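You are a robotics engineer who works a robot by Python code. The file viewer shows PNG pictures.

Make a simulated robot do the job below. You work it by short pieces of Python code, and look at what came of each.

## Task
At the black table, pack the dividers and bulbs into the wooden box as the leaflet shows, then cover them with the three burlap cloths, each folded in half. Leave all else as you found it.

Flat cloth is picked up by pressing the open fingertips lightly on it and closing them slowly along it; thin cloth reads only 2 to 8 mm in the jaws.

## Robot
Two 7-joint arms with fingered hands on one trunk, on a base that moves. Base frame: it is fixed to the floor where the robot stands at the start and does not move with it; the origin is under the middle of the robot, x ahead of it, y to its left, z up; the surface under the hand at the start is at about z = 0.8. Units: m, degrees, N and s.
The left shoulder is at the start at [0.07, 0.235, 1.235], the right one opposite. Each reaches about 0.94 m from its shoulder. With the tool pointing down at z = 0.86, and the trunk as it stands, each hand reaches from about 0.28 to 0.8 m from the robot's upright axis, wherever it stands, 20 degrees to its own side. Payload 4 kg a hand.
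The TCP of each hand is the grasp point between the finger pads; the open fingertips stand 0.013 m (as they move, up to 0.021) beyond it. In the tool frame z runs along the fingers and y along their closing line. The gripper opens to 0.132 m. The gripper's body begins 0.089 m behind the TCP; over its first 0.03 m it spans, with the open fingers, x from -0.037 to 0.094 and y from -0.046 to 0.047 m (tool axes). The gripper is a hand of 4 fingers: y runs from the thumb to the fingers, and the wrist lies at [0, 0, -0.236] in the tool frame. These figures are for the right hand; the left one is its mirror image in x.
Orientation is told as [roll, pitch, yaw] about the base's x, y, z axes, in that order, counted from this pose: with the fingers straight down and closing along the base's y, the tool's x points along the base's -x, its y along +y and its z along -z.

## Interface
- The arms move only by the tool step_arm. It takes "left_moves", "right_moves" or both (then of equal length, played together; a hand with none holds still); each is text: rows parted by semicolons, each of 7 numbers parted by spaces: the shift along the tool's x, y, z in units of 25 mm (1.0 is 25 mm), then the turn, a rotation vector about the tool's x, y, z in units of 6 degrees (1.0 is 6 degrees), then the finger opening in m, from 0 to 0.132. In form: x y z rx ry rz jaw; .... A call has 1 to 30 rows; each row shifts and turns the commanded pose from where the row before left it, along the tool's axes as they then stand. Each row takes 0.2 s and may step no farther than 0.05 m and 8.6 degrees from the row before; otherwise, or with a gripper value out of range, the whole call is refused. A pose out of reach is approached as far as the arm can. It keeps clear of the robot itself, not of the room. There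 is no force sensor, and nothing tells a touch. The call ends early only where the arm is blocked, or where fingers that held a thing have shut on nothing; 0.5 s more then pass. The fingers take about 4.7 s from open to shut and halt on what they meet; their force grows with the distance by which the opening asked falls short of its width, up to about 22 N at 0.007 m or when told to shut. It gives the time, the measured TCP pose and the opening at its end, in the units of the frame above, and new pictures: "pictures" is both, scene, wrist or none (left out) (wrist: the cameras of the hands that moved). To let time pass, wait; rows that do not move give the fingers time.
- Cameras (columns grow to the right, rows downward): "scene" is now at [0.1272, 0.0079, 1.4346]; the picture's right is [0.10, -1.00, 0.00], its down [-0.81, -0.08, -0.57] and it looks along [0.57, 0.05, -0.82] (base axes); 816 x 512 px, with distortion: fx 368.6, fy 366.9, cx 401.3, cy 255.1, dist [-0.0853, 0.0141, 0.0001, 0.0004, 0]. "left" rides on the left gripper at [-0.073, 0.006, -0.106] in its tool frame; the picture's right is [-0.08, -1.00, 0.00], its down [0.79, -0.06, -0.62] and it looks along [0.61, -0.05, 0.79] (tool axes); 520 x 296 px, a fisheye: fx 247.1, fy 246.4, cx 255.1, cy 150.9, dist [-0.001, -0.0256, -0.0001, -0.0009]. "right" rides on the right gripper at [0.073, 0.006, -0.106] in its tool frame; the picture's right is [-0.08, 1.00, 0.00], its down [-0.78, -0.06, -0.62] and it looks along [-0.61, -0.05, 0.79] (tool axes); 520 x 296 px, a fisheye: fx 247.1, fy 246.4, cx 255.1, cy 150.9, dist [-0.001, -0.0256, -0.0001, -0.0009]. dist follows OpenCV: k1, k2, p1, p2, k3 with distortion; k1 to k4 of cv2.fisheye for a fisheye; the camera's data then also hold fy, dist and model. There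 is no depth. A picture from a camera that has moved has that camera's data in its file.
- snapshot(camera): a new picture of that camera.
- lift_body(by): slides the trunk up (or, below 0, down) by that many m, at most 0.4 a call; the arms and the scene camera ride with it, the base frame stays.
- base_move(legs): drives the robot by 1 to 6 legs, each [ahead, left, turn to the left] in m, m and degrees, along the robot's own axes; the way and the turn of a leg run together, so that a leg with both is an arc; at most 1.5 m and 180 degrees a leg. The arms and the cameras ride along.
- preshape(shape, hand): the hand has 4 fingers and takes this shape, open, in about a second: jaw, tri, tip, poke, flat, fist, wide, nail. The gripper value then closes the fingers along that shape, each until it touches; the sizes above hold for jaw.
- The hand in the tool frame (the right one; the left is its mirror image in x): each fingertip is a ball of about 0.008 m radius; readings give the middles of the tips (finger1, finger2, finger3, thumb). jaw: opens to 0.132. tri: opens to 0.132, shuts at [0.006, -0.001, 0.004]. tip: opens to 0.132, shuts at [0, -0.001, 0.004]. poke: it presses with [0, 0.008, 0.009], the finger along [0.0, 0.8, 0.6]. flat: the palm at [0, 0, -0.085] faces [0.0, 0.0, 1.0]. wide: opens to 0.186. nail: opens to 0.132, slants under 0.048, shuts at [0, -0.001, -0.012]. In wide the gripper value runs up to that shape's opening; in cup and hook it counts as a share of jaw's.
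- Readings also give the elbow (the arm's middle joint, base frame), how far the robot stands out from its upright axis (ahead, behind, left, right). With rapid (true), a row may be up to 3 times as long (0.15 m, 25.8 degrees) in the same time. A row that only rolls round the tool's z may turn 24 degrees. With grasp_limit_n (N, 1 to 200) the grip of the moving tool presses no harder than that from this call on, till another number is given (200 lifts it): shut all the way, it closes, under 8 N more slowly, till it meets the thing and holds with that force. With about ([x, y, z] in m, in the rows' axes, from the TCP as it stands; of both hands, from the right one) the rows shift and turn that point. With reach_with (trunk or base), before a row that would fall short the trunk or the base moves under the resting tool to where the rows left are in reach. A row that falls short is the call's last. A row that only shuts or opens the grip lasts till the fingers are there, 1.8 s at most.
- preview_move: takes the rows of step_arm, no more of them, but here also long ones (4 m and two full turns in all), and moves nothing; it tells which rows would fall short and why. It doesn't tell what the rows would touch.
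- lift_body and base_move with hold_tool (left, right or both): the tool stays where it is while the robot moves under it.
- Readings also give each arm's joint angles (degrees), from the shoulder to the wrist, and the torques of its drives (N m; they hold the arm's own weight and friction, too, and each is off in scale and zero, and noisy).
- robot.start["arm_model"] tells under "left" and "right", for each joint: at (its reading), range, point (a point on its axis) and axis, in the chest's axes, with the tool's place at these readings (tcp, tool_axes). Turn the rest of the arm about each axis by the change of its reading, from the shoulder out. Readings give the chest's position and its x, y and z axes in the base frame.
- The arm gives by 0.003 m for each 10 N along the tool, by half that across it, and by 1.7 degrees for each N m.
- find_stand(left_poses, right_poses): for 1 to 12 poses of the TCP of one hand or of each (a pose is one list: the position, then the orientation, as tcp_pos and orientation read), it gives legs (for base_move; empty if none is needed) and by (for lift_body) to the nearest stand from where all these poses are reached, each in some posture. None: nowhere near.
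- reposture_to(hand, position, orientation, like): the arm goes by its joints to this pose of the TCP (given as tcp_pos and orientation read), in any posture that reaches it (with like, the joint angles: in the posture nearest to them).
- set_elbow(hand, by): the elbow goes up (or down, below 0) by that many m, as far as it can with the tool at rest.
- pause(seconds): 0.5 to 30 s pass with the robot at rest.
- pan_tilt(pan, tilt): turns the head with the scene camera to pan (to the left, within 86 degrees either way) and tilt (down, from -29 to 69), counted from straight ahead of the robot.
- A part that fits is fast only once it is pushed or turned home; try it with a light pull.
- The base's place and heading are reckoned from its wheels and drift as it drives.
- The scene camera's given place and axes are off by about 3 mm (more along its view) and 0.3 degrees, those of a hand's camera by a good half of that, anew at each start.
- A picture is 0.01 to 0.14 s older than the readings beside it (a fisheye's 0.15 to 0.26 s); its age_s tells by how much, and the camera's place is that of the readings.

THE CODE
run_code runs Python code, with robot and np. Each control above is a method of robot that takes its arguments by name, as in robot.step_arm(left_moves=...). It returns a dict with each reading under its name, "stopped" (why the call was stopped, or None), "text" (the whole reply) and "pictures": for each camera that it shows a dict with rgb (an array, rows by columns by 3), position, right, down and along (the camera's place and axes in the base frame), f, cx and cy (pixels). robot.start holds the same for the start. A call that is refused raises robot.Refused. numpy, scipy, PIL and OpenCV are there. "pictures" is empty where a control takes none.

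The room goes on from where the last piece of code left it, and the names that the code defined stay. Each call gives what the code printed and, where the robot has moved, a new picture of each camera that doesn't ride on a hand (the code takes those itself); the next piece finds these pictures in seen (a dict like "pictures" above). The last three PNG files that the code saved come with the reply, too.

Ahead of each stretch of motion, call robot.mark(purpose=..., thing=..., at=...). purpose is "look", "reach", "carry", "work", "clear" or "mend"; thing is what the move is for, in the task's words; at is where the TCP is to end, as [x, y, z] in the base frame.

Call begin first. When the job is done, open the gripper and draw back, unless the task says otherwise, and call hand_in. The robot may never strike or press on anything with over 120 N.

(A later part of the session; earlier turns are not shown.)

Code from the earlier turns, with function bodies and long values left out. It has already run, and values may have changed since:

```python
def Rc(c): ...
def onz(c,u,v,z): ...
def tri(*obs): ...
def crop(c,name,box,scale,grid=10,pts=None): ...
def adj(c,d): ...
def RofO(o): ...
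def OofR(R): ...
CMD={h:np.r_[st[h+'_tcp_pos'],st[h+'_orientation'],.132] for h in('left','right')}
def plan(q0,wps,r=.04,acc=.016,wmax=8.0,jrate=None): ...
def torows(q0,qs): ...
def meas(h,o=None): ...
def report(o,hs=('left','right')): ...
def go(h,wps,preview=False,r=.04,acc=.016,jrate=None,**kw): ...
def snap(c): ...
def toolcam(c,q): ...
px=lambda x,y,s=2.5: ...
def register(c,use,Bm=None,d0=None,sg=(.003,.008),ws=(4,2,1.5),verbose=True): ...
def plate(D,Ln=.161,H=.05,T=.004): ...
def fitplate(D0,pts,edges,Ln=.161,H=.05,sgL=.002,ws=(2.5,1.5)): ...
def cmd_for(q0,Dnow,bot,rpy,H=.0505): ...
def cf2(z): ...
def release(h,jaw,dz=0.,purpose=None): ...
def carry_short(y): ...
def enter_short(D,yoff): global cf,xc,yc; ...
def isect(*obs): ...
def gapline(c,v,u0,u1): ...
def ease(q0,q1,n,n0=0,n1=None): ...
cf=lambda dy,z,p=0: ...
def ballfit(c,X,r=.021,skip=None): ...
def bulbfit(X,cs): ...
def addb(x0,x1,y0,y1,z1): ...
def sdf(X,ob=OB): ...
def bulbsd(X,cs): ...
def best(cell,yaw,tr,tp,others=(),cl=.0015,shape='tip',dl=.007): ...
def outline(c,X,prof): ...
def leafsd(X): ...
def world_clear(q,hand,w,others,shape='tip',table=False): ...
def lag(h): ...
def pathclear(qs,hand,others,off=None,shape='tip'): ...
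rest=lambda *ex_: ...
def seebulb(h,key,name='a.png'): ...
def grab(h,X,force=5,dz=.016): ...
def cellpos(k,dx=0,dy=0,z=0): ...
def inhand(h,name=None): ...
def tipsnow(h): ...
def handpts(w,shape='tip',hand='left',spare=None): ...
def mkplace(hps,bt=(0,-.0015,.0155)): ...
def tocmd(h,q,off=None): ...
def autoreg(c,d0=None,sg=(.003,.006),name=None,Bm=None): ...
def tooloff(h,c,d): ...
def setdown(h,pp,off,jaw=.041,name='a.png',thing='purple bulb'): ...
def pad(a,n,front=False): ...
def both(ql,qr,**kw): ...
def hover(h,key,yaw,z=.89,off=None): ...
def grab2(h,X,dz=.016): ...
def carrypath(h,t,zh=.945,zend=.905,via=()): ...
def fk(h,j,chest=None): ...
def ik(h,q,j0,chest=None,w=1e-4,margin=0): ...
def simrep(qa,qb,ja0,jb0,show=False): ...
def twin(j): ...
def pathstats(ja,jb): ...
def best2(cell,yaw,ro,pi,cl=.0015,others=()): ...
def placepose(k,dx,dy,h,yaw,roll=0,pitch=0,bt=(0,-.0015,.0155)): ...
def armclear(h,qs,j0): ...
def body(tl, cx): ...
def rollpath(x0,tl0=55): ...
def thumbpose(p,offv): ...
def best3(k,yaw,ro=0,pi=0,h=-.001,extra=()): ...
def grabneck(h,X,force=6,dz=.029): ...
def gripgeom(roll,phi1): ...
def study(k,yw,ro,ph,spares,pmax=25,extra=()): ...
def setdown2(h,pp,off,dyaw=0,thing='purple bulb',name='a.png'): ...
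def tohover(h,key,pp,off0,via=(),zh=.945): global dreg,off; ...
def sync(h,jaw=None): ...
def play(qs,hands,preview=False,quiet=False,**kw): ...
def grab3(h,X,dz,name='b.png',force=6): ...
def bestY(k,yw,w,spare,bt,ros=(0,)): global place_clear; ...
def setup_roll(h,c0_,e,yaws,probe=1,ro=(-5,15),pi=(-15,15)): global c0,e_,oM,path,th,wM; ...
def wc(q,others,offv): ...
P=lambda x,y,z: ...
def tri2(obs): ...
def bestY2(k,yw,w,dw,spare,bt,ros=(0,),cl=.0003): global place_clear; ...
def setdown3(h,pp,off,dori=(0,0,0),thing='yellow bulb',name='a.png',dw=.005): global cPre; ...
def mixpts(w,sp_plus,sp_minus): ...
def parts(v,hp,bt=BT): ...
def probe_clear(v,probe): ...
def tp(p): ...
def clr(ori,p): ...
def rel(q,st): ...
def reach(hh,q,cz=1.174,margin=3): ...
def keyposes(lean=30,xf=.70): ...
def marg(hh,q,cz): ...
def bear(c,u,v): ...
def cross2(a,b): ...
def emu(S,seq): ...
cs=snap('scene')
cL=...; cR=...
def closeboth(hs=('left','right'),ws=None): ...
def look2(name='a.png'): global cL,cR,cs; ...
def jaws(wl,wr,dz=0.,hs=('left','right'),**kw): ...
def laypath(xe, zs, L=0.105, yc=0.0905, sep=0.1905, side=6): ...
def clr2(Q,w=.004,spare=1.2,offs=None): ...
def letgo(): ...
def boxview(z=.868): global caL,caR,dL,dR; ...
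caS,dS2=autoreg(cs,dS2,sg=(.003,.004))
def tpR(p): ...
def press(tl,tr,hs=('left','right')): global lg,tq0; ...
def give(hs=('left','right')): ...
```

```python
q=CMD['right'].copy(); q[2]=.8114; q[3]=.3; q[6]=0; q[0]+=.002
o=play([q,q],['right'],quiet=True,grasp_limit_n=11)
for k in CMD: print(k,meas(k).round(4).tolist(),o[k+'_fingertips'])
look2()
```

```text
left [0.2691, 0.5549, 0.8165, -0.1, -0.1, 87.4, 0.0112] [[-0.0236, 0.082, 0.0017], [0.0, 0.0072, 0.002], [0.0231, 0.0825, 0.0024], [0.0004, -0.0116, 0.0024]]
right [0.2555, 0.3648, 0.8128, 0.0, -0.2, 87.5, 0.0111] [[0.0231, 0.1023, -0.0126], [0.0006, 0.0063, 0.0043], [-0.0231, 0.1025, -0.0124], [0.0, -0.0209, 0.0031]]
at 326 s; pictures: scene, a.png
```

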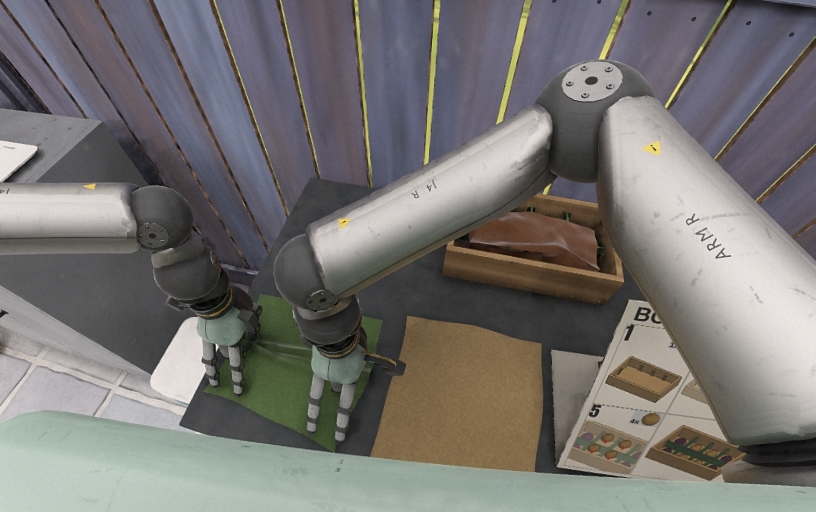

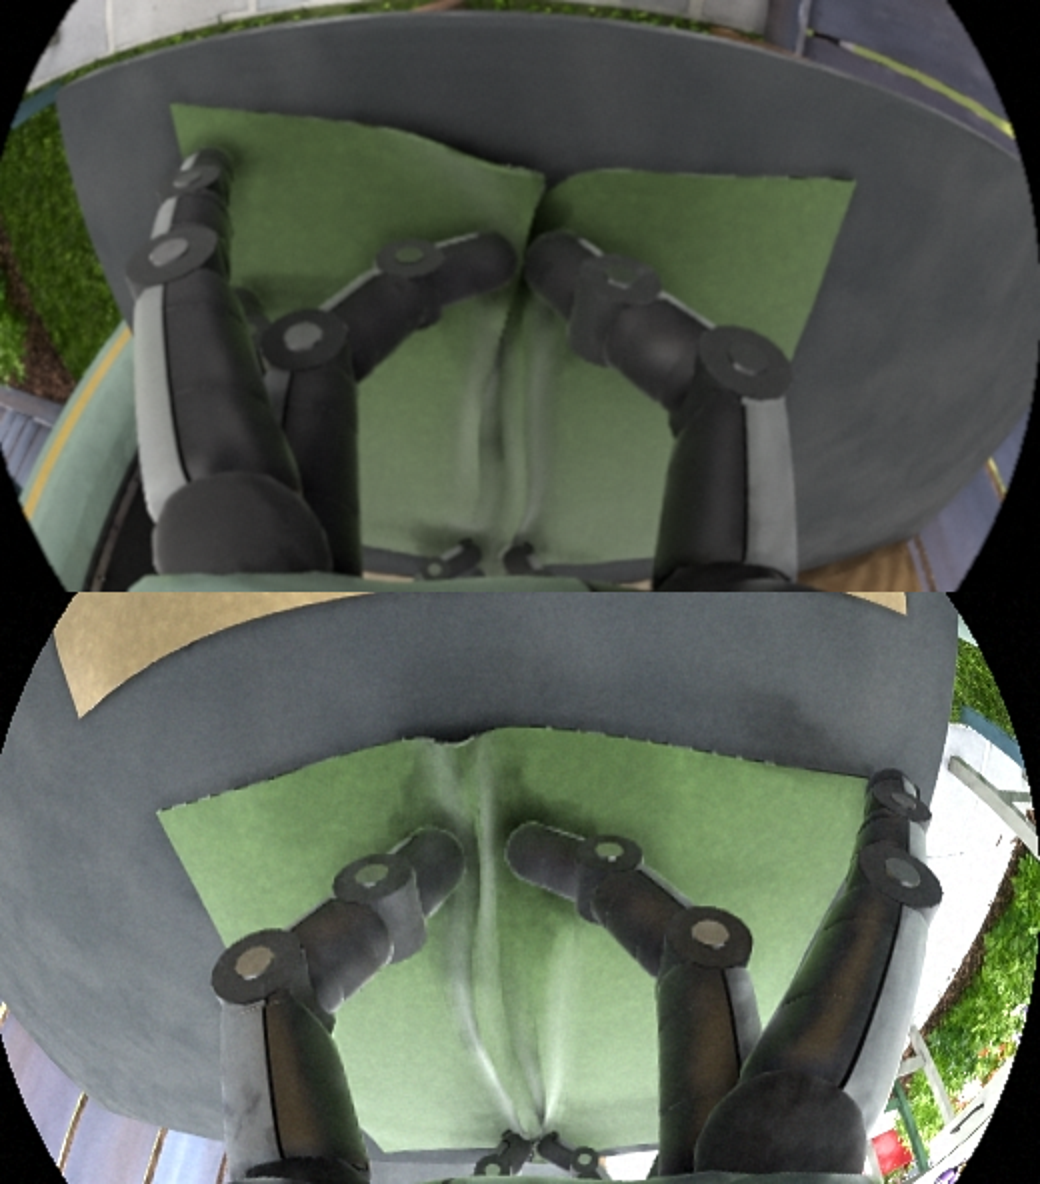

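```python
o=LAST=robot.pause(seconds=.6)
for k in CMD: print(k,meas(k).round(4).tolist(),o[k+'_fingertips'])
look2(); crop(cR,'b.png',(170,50,340,190),6,grid=10)
```

```text
left [0.2693, 0.5548, 0.8165, 0.0, -0.1, 87.4, 0.0103] [[-0.023, 0.0781, 0.005], [0.0, 0.0072, 0.002], [0.0231, 0.0825, 0.0024], [0.0004, -0.0116, 0.0024]]
right [0.2564, 0.3647, 0.813, 0.0, -0.2, 87.5, 0.0054] [[0.0231, 0.1023, -0.0126], [0.0004, 0.0077, 0.0044], [-0.0231, 0.1025, -0.0124], [-0.0003, -0.0158, 0.0027]]
at 327 s; pictures: scene, a.png, b.png
```

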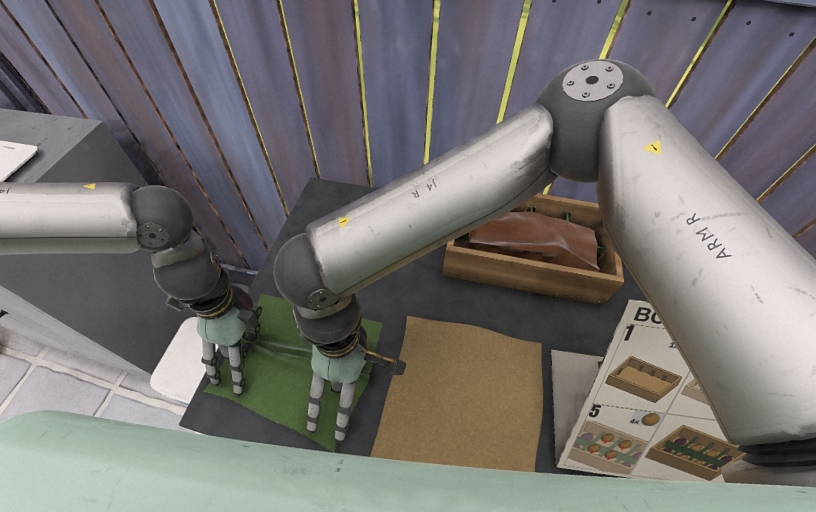

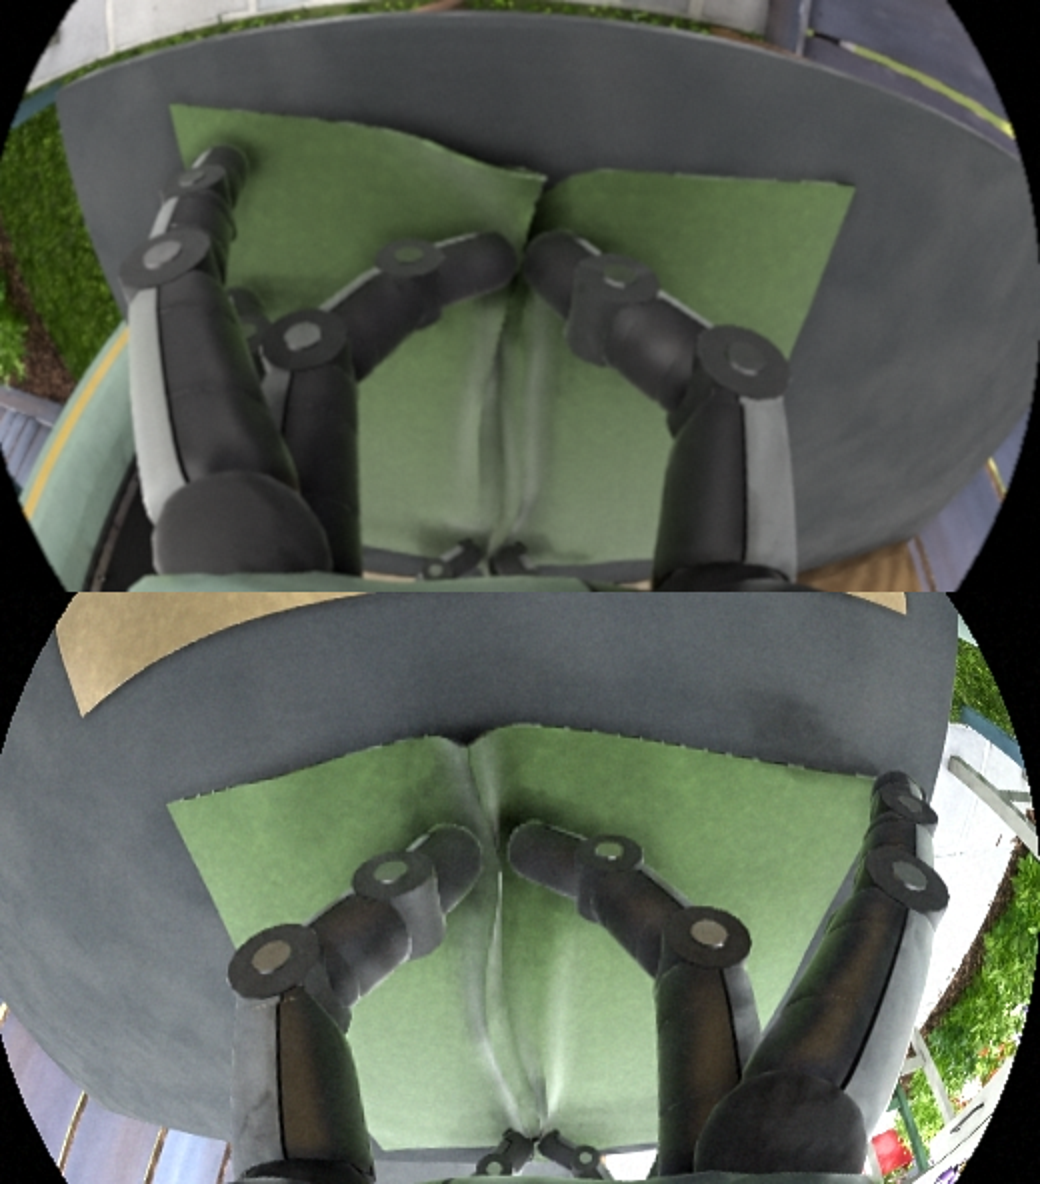

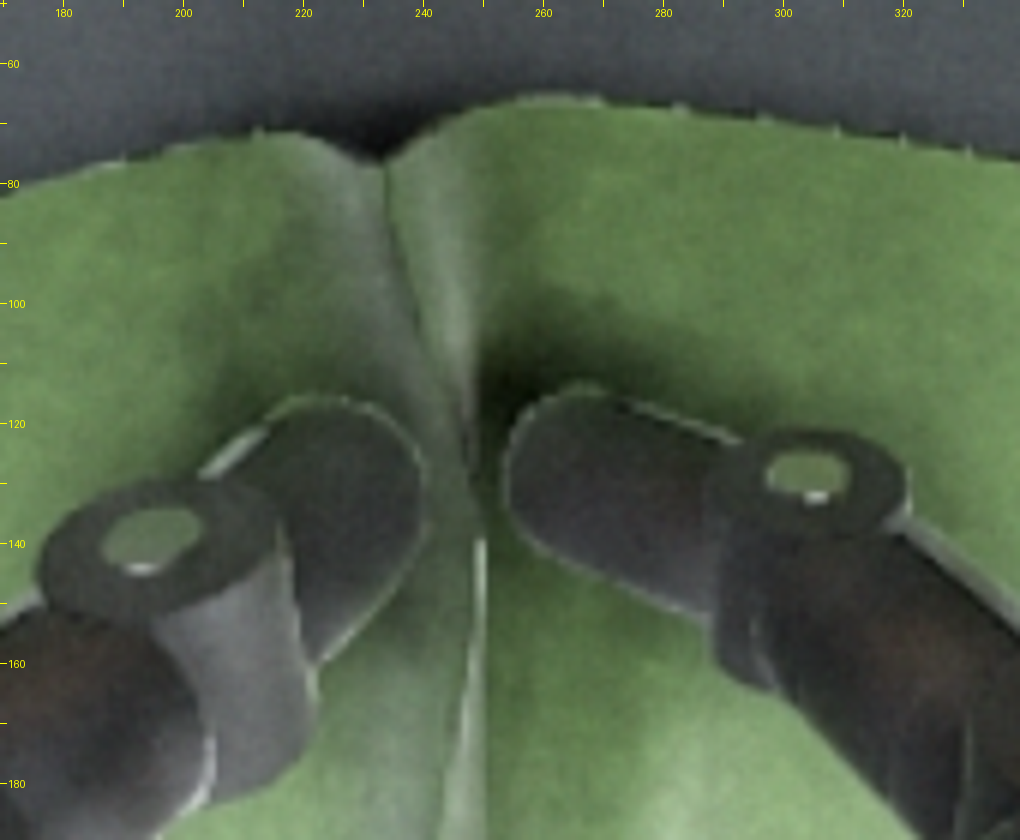

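```python
q=CMD['right'].copy(); q[2]=.8132; q[3]=0; q[0]+=.001
o=play([q,q,q,q],['right'],quiet=True)
for k in CMD: print(k,meas(k).round(4).tolist(),o[k+'_fingertips'])
look2(); crop(cR,'b.png',(170,50,340,190),6,grid=10)
```

```text
left [0.2695, 0.5549, 0.817, -0.1, -0.1, 87.4, 0.0078] [[-0.023, 0.0781, 0.005], [-0.0003, 0.0068, 0.003], [0.0231, 0.0825, 0.0024], [-0.0004, -0.0118, 0.0034]]
right [0.2582, 0.365, 0.8126, -0.2, -0.2, 87.5, 0.0032] [[0.023, 0.0848, 0.0006], [0.0009, 0.004, 0.0039], [-0.0226, 0.0865, -0.0004], [-0.0001, -0.0134, 0.0024]]
at 328 s; pictures: scene, a.png, b.png
```

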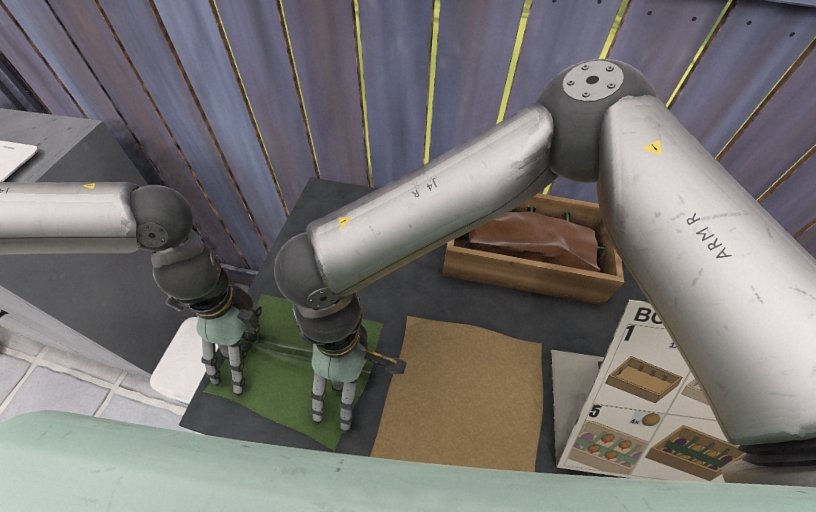

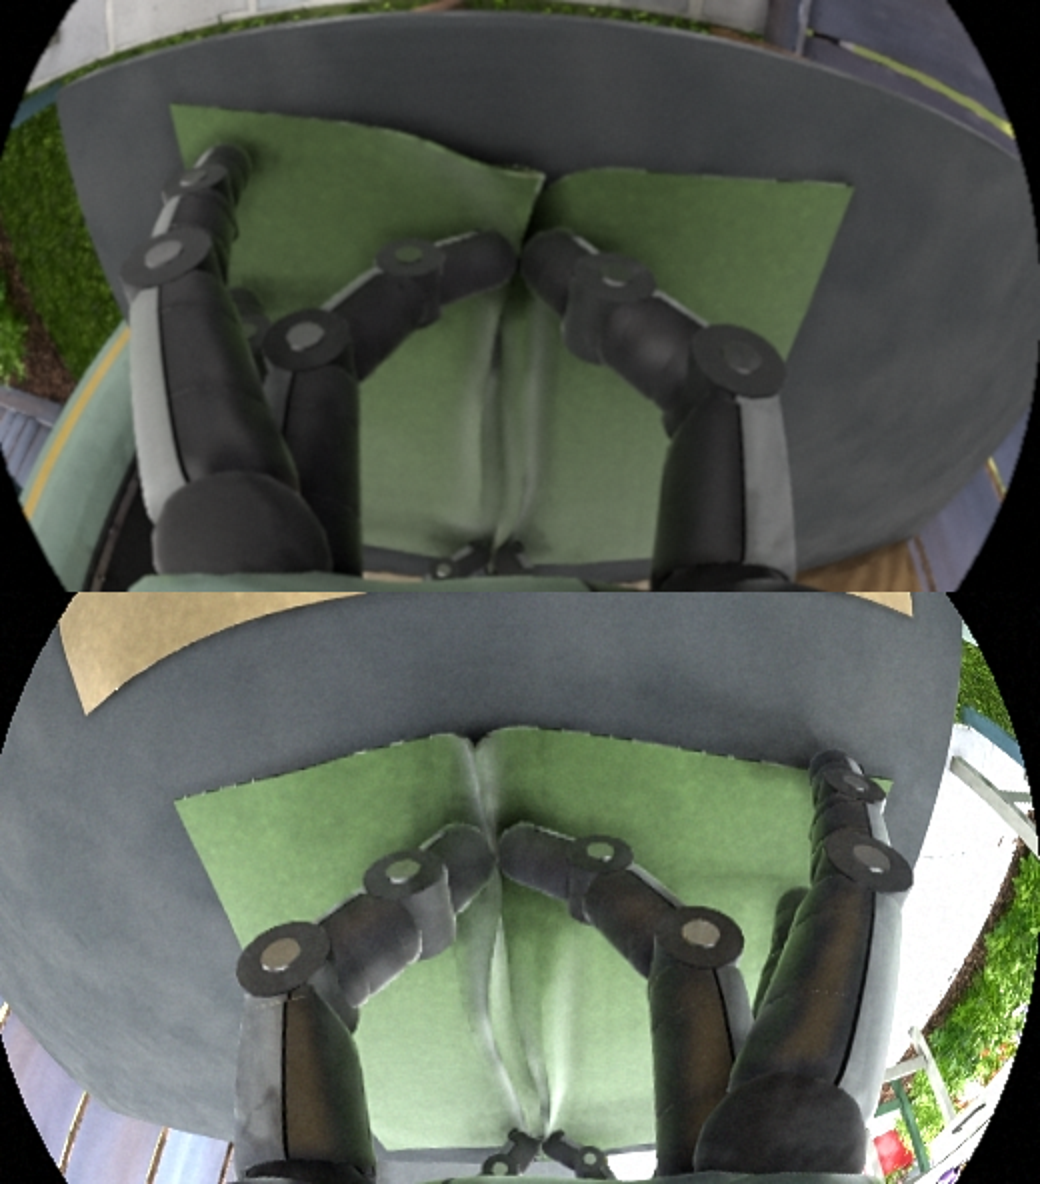

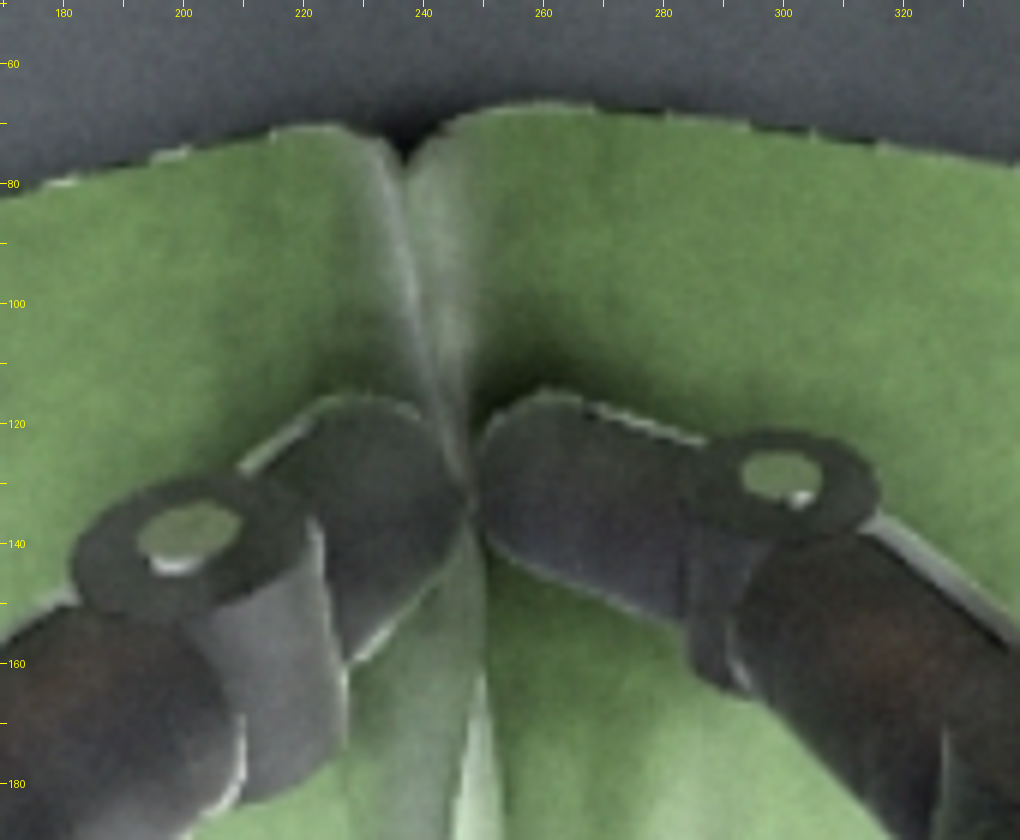

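```python
a=np.r_[CMD['left'],CMD['right']]; m=a.copy(); m[2]=.857; m[9]=.8525; m[8]+=.001
o=play(plan(a,[(m,.008)],acc=.003),['left','right'],quiet=True)
for k in CMD: print(k,meas(k).round(4).tolist(),o[k+'_fingertips'])
look2()
```

```text
left [0.2691, 0.5548, 0.857, -0.1, -0.1, 87.4, 0.0065] [[-0.023, 0.0781, 0.005], [-0.0003, 0.0059, 0.0036], [0.0231, 0.0825, 0.0024], [-0.0002, -0.011, 0.0027]]
right [0.2573, 0.3651, 0.8514, -0.3, -0.3, 87.5, 0.0032] [[0.023, 0.0788, 0.0038], [0.0009, 0.004, 0.0039], [-0.0227, 0.0778, 0.0029], [-0.0001, -0.0125, 0.0041]]
at 330 s; pictures: scene, a.png
```

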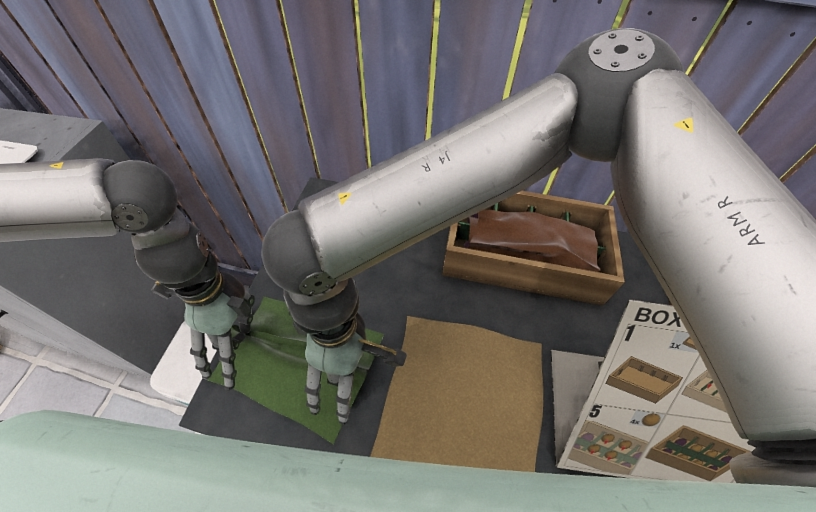

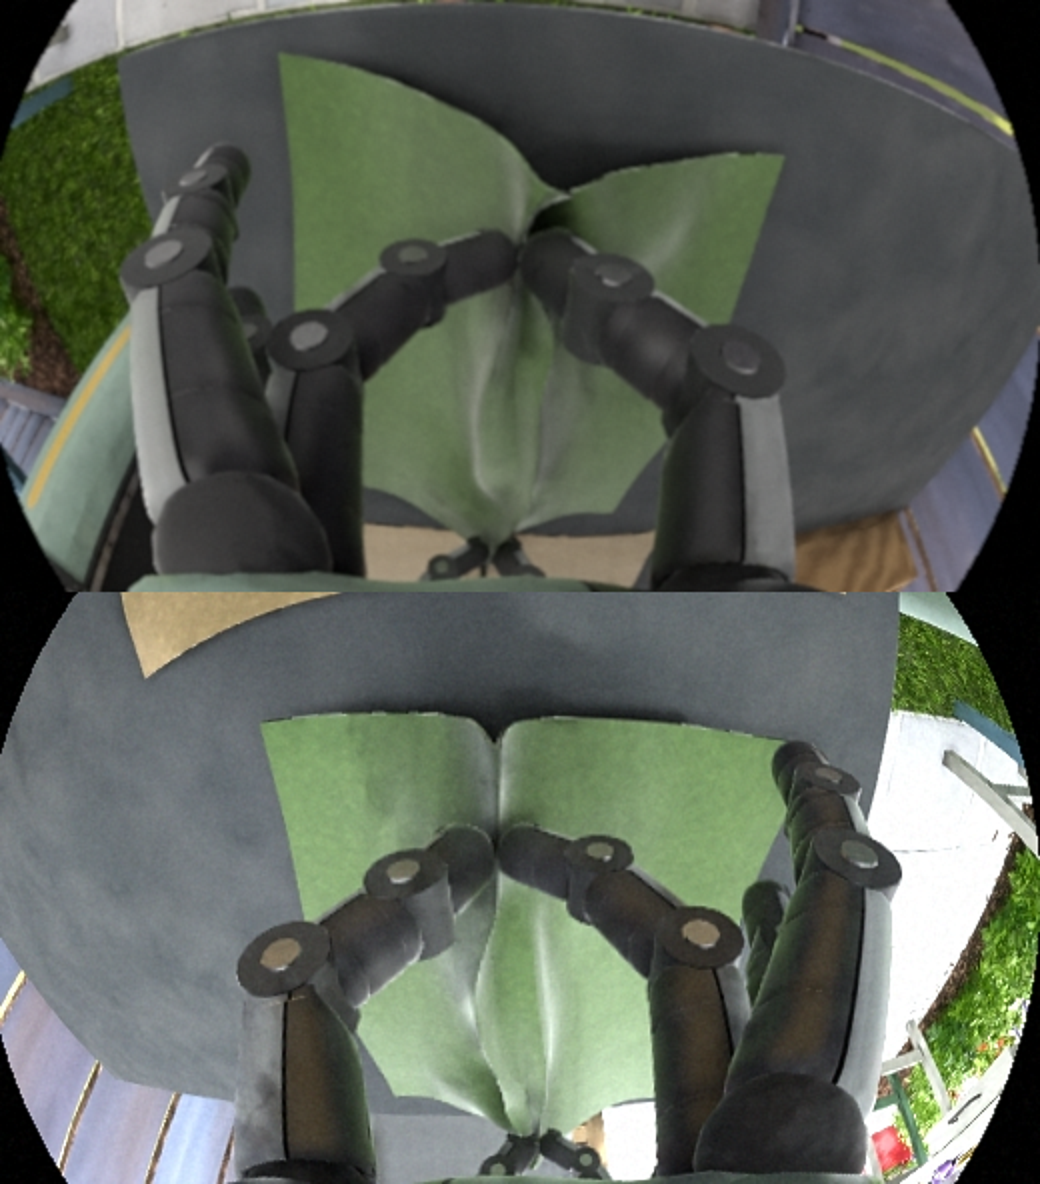

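```python
OFFB={'left':np.array([.0035,.005,-.002]),'right':np.array([.0025,.001,.002])}
PINCH={'left':np.array([0,-.0025,.003]),'right':np.array([0,-.004,.004])}
LP=laypath(.657,.869,L=.111,yc=.096)
a=np.r_[CMD['left'],CMD['right']]
up=a.copy(); up[[2,9]]+=.10; up[[0,7]]+=.005
ov=LP[0].copy(); ov[[2,9]]+=.038; ov[[0,7]]-=.008
mid=a+(ov-a)*.4; mid[2]=ov[2]+.004; mid[9]=ov[9]+.004; mid[[1,8]]+=.03
Qc=plan(a,[(up,.018,.05),(mid,.03,.08),(ov,.03)],acc=.005)
print(len(Qc),min(min(c) for c in clr2(Qc)),Qc[:,[7,8,9]].round(3)[::3].tolist())
pv=play(Qc,['left','right'],preview=True)
if pv['text'].startswith('every row'):
    robot.mark(purpose='carry',thing='green burlap cloth',at=[.549,.096,.893])
    o=play(Qc,['left','right'],quiet=True)
    for k in CMD: print(k,meas(k).round(4).tolist(),lag(k).round(4))
    look2(); crop(cs,'b.png',(420,100,680,320),4,grid=10)
```

```text
28 80 [[0.256, 0.366, 0.855], [0.258, 0.366, 0.892], [0.273, 0.357, 0.95], [0.333, 0.311, 0.989], [0.4, 0.258, 1.018], [0.464, 0.196, 1.028], [0.526, 0.13, 1.027], [0.588, 0.065, 1.026], [0.634, 0.016, 1.025], [0.649, -0.0, 1.025]]
28 rows; every row is in reach
left fingertips at the last pose, as now bent (base frame): [[0.58, 0.206, 0.991], [0.646, 0.186, 1.023], [0.575, 0.16, 0.995], [0.661, 0.187, 1.031]]
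right fingertips at the last pose, as now bent (base frame): [[0.58, -0.025, 0.988], [0.647, -0.002, 1.019], [0.58, 0.021, 0.988], [0.662, -0.002, 1.027]]
left [0.6496, 0.1866, 1.0286, -24.3, 6.1, 90.1, 0.0063] [-0.0004  0.0002 -0.0001]
right [0.6494, -0.0016, 1.0247, -24.4, 0.0, 89.8, 0.0032] [ 0.0002 -0.0013 -0.0003]
at 337 s; pictures: scene, a.png, b.png
```

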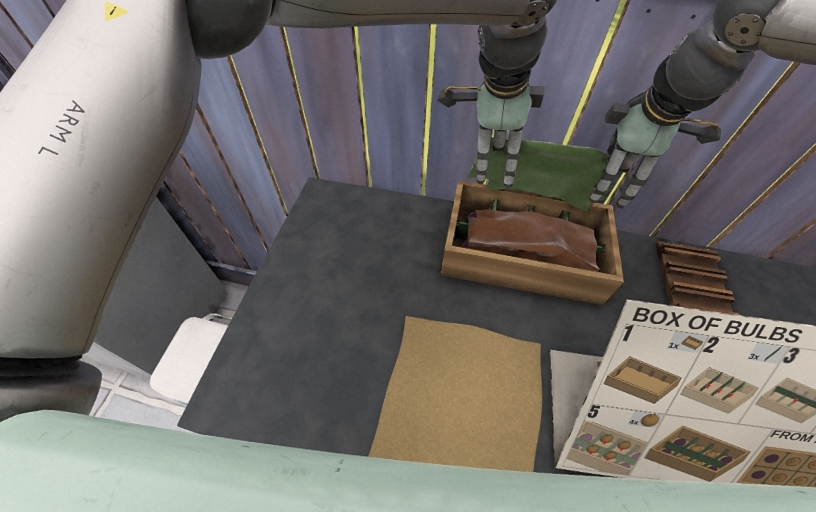

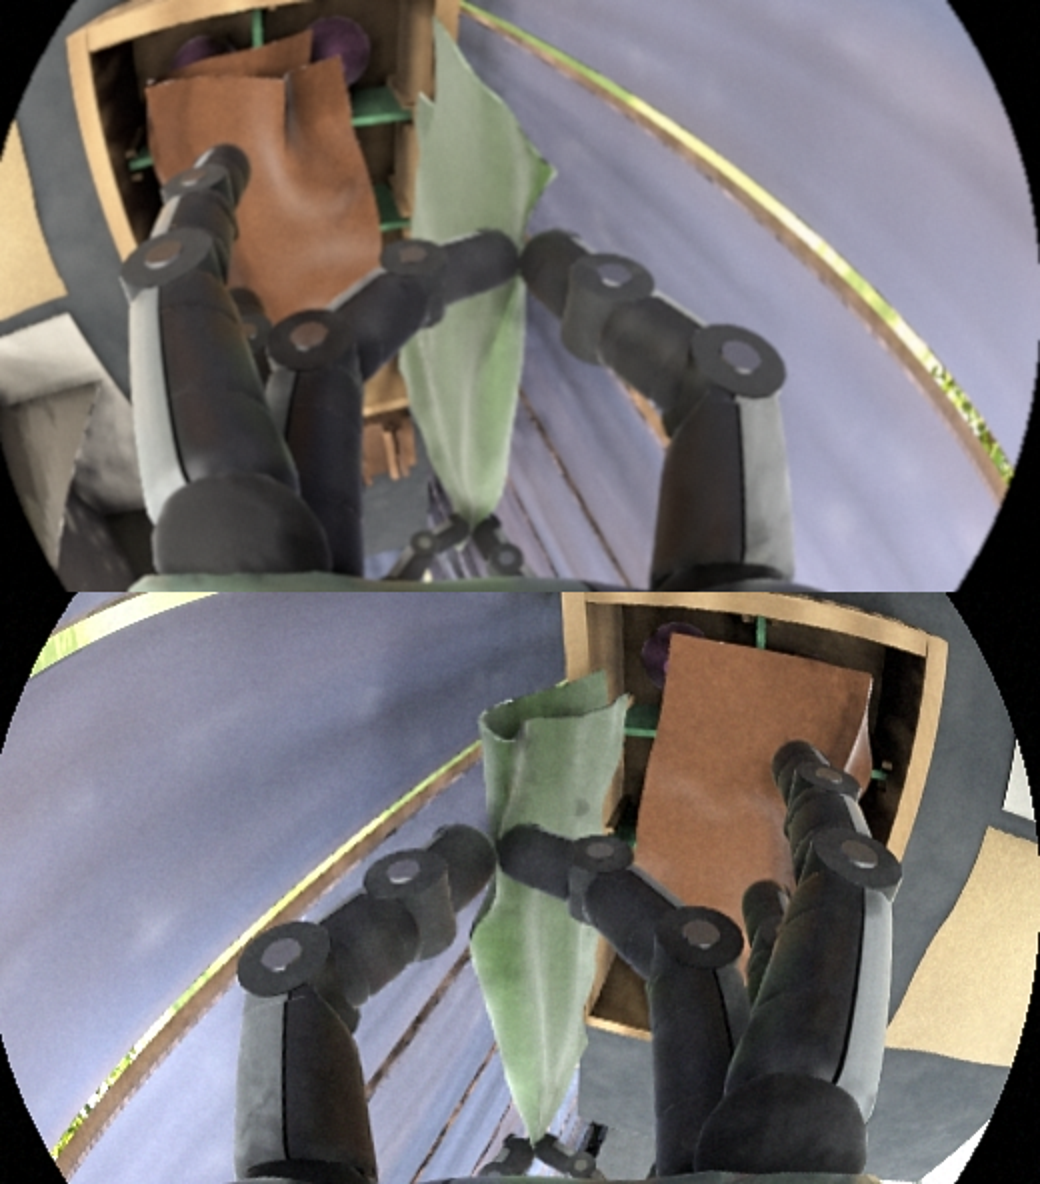

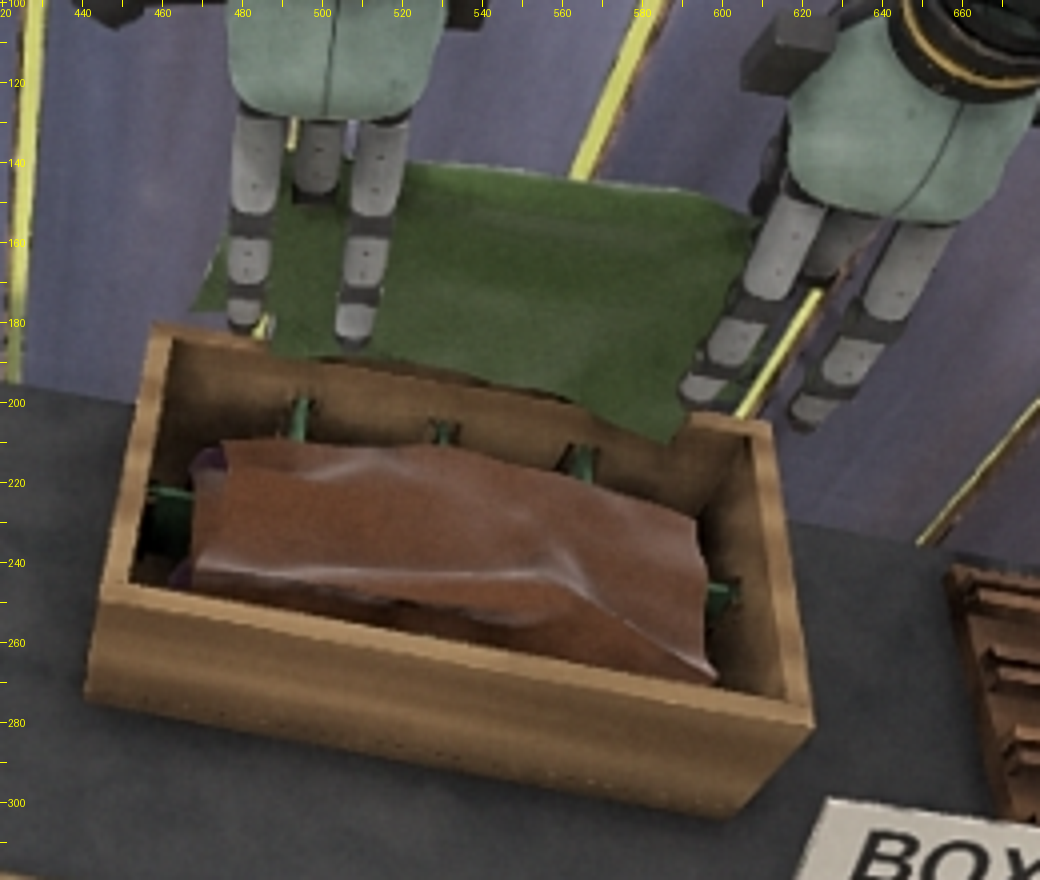

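```python
caS=adj(cs,dS2); caL,dL=autoreg(cL,np.r_[OFFB['left'],0,0,0],sg=(.003,.006)); caR,dR=autoreg(cR,np.r_[OFFB['right'],0,0,0],sg=(.003,.006))
print(tooloff('left',cL,dL).round(4),tooloff('right',cR,dR).round(4))
print(tri((caL,217,9),(caS,467,177)),tri((caL,210,46),(caS,487,188)),tri((caR,314,51),(caS,587,210)))
print('brown',onz(caL,170,28,.86).round(3),onz(caL,156,14,.858).round(3))
crop(cL,'a.png',(170,0,320,150),7,grid=10); crop(cR,'b.png',(210,20,340,150),7,grid=10); crop(cs,'c.png',(450,130,630,220),6,grid=10)
```

```text
reg [ 0.0025  0.0057 -0.0033 -0.002  -0.0028  0.0106] [('iL', 21, 0.2), ('iN', 24, -0.1), ('iR', 9, -0.1), ('oL', 11, -0.6), ('oN', 24, 0.2), ('oR', 9, 0.0)]
reg [ 0.0025 -0.0005  0.0009  0.0088 -0.0038 -0.0076] [('iF', 6, -0.0), ('iL', 18, 0.1), ('iN', 21, 0.0), ('iR', 39, -0.1), ('oF', 6, -0.0), ('oL', 18, -0.0), ('oN', 21, 0.0), ('oR', 25, 0.2)]
[ 0.0036  0.0061 -0.003 ] [ 0.0034 -0.0001  0.0017]
(array([0.6607, 0.2345, 0.9191]), [0.2, 0.1]) (array([0.6646, 0.1913, 0.8939]), [1.0, 0.5]) (array([ 0.6509, -0.0114,  0.8939]), [0.4, 0.2])
brown [0.63  0.204 0.86 ] [0.616 0.22  0.858]
at 337 s; pictures: a.png, b.png, c.png
```

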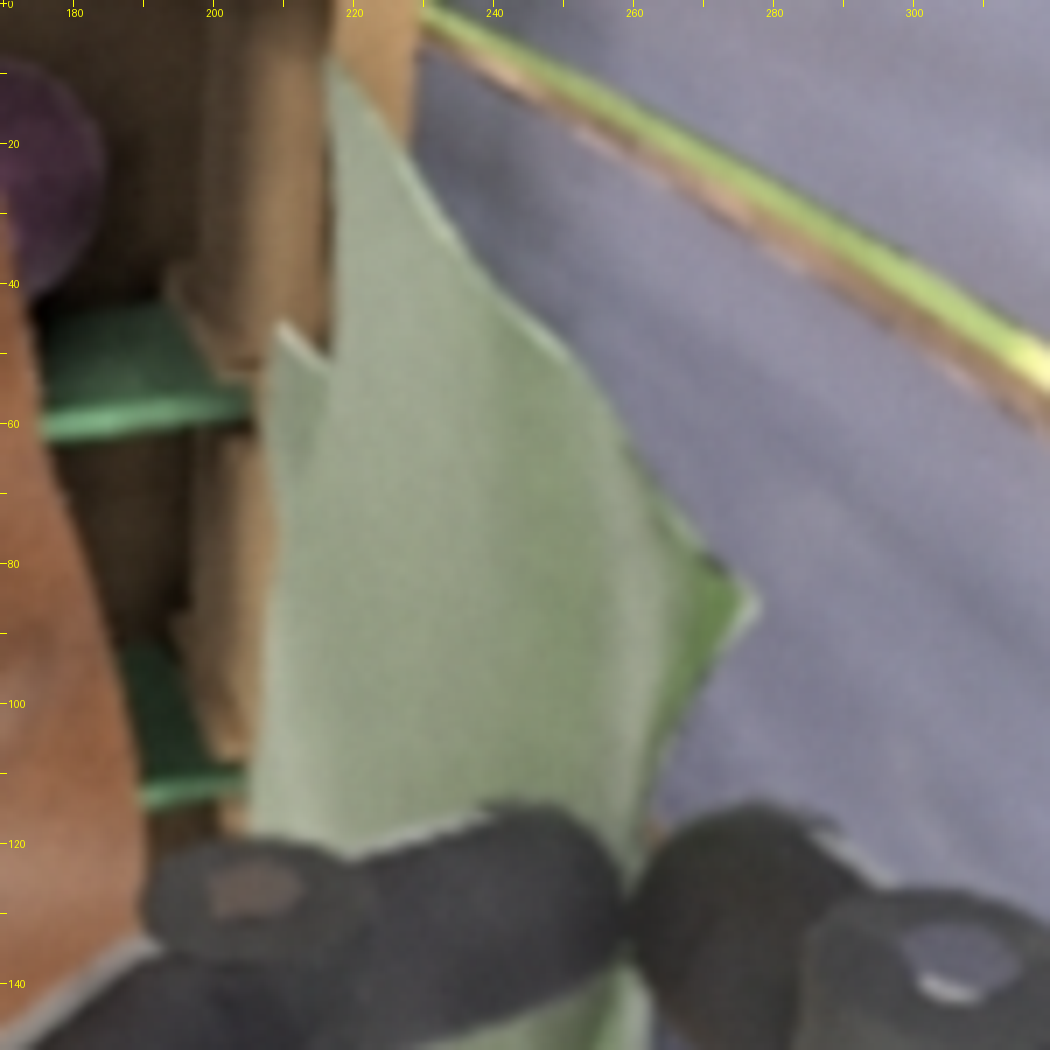

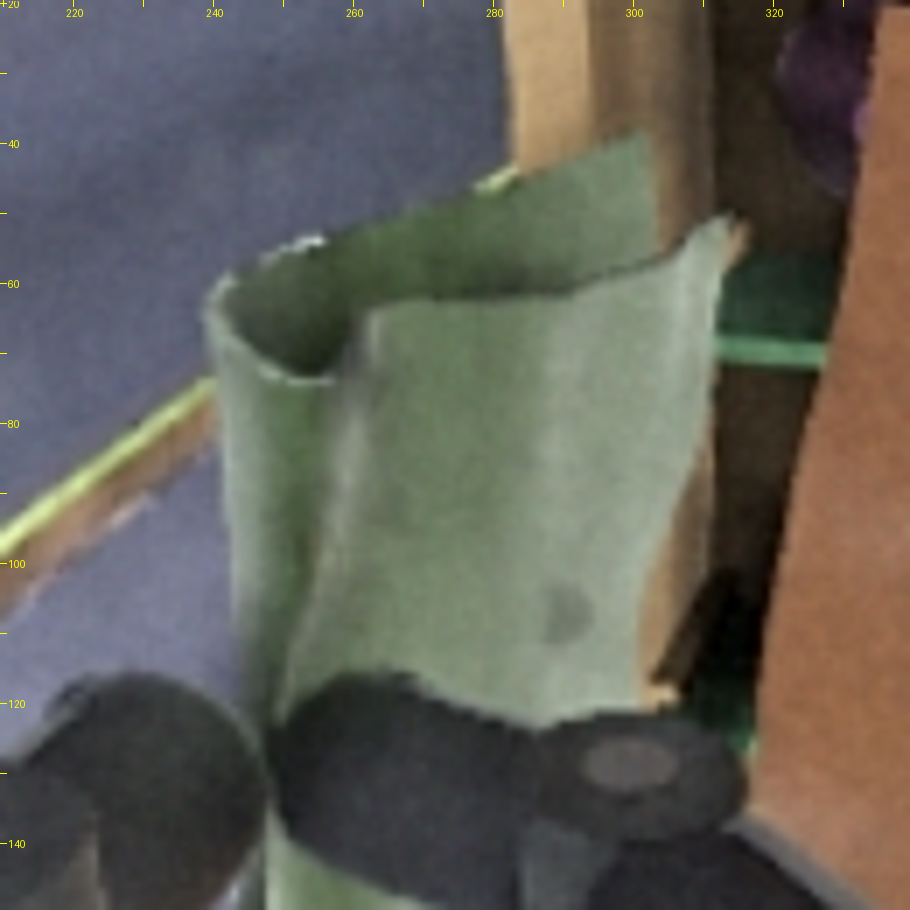

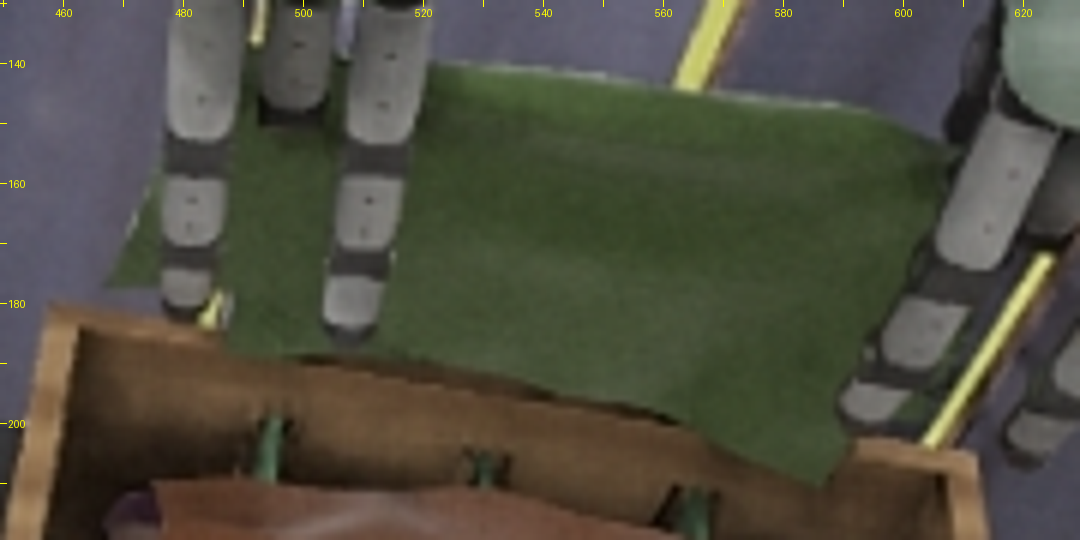

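```python
robot.mark(purpose='work',thing='green burlap cloth',at=[.65,.096,1.025])
a=np.r_[CMD['left'],CMD['right']]; f=a.copy(); f[4]=-3; f[1]+=.003; f[8]-=.002; f[3]=-27; f[10]=-26
Q=plan(a,[(f,.002)],acc=.002,wmax=3)
pv=play(Q,['left','right'],preview=True)
if pv['text'].startswith('every row'):
    lg={k:lag(k).copy() for k in CMD}; tq0={k:np.array(LAST[k+'_joint torques']) for k in CMD}
    o=play(Q,['left','right'],quiet=True); give()
    look2(); crop(cs,'c.png',(450,130,630,220),6,grid=10)
```

```text
11 rows; every row is in reach
left fingertips at the last pose, as now bent (base frame): [[0.582, 0.214, 0.991], [0.646, 0.189, 1.023], [0.577, 0.168, 0.988], [0.661, 0.189, 1.032]]
right fingertips at the last pose, as now bent (base frame): [[0.581, -0.026, 0.986], [0.647, -0.004, 1.019], [0.581, 0.02, 0.986], [0.662, -0.004, 1.027]]
left [0.6504, 0.1892, 1.0283, -27.1, -3.1, 90.0, 0.0063] cmd [  1.0287 -27.      -3.    ] give [ 0.0008 -0.0004 -0.0003] [-1.5  1.2 -1.6 -0.8 -0.5 -0.  -0.2] [[-0.0003, 0.0059, 0.0036], [-0.0002, -0.011, 0.0027]]
right [0.6489, -0.0035, 1.0239, -26.1, -0.3, 89.9, 0.003] cmd [  1.025 -26.      0.   ] give [-0.0005  0.0001 -0.0008] [ 0.6 -0.3  0.2  0.3 -0.1 -0.1  0. ] [[0.0009, 0.004, 0.0039], [-0.0001, -0.0125, 0.0041]]
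at 340 s; pictures: scene, a.png, c.png
```

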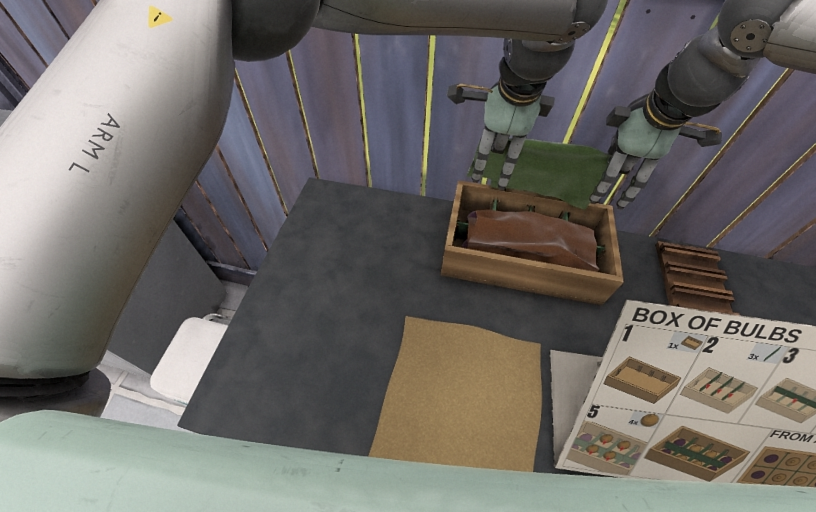

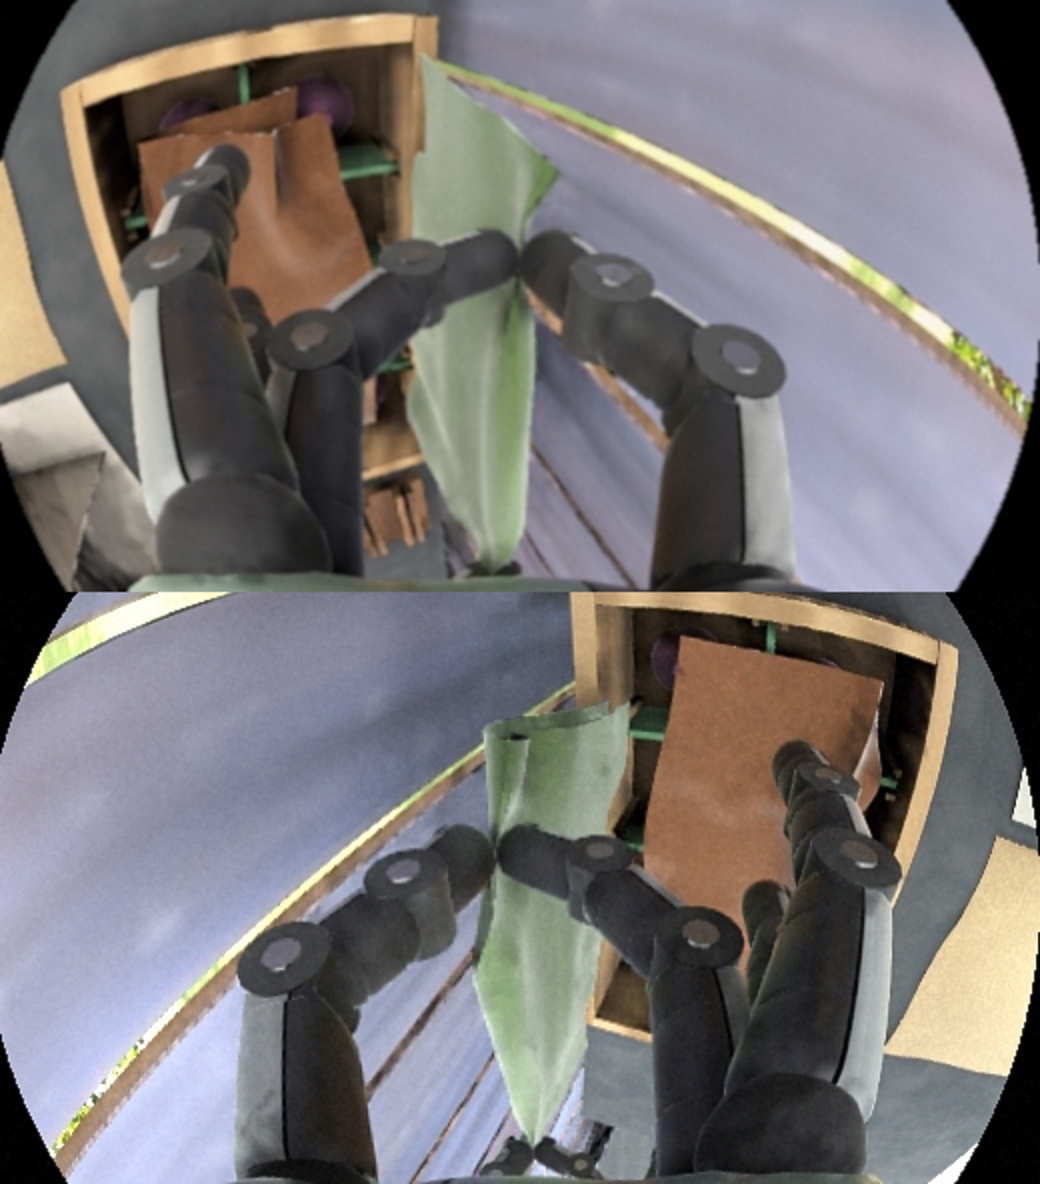

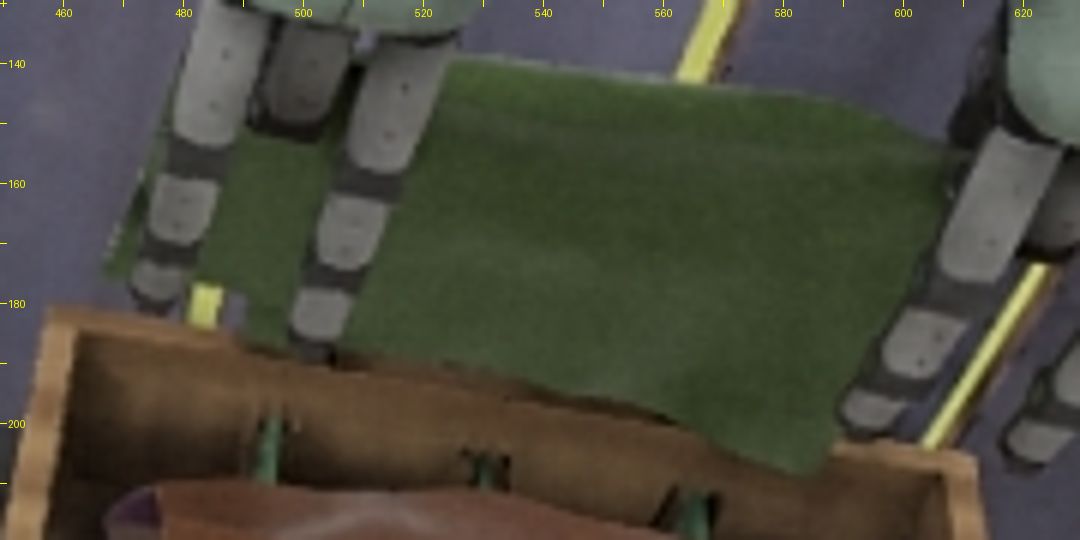

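```python
OFFB={'left':np.array([.0035,.006,-.0025]),'right':np.array([.003,.0005,.002])}
def laypath2(W,yc,sep,side=6):
    out=[]
    for x,z,le in W:
        q=[]
        for k,sg in(('left',1),('right',-1)):
            ori=np.array([-le,side if k=='left' else 0,90.]); q+=[*(np.array([x,yc+sg*sep/2,z])-RofO(ori)@PINCH[k]-OFFB[k]),*ori,0.]
        out.append(q)
    return np.array(out)
LP=laypath2([(.654,1.003,24),(.636,.984,20),(.596,.943,10),(.564,.913,2),(.547,.892,0)],.086,.187)
a=np.r_[CMD['left'],CMD['right']]
Q=plan(a,[(LP[0],.006,.008),(LP[1],.01,.012),(LP[2],.01,.02),(LP[3],.009,.015),(LP[4],.007)],acc=.004); print(clr2(Q))
pv=play(Q,['left','right'],preview=True)
if pv['text'].startswith('every row'):
    robot.mark(purpose='carry',thing='green burlap cloth',at=[.547,.086,.895])
    o=play(Q,['left','right'],quiet=True)
    for k in CMD: print(k,meas(k).round(4).tolist(),lag(k).round(4))
    look2(); crop(cs,'b.png',(420,100,680,320),4,grid=0)
```

```text
[(83, 84), (83, 84), (83, 84), (83, 84), (81, 80), (79, 75), (74, 70), (70, 65), (65, 61), (61, 56), (54, 52), (46, 47), (38, 40), (31, 34), (25, 28), (21, 24), (17, 20), (13, 17), (11, 15), (11, 15), (12, 16), (14, 14), (9, 9), (7, 7)]
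24 rows; every row is in reach
left fingertips at the last pose, as now bent (base frame): [[0.463, 0.196, 0.89], [0.535, 0.173, 0.894], [0.458, 0.15, 0.897], [0.552, 0.173, 0.895]]
right fingertips at the last pose, as now bent (base frame): [[0.463, -0.032, 0.888], [0.537, -0.009, 0.888], [0.463, 0.014, 0.888], [0.554, -0.009, 0.89]]
left [0.541, 0.1738, 0.8969, 0.0, 5.8, 90.1, 0.0063] [-0.     -0.     -0.0006]
right [0.541, -0.0088, 0.8927, -0.3, -0.1, 89.7, 0.0029] [ 0.001  -0.0008 -0.0013]
at 345 s; pictures: scene, a.png, b.png
```

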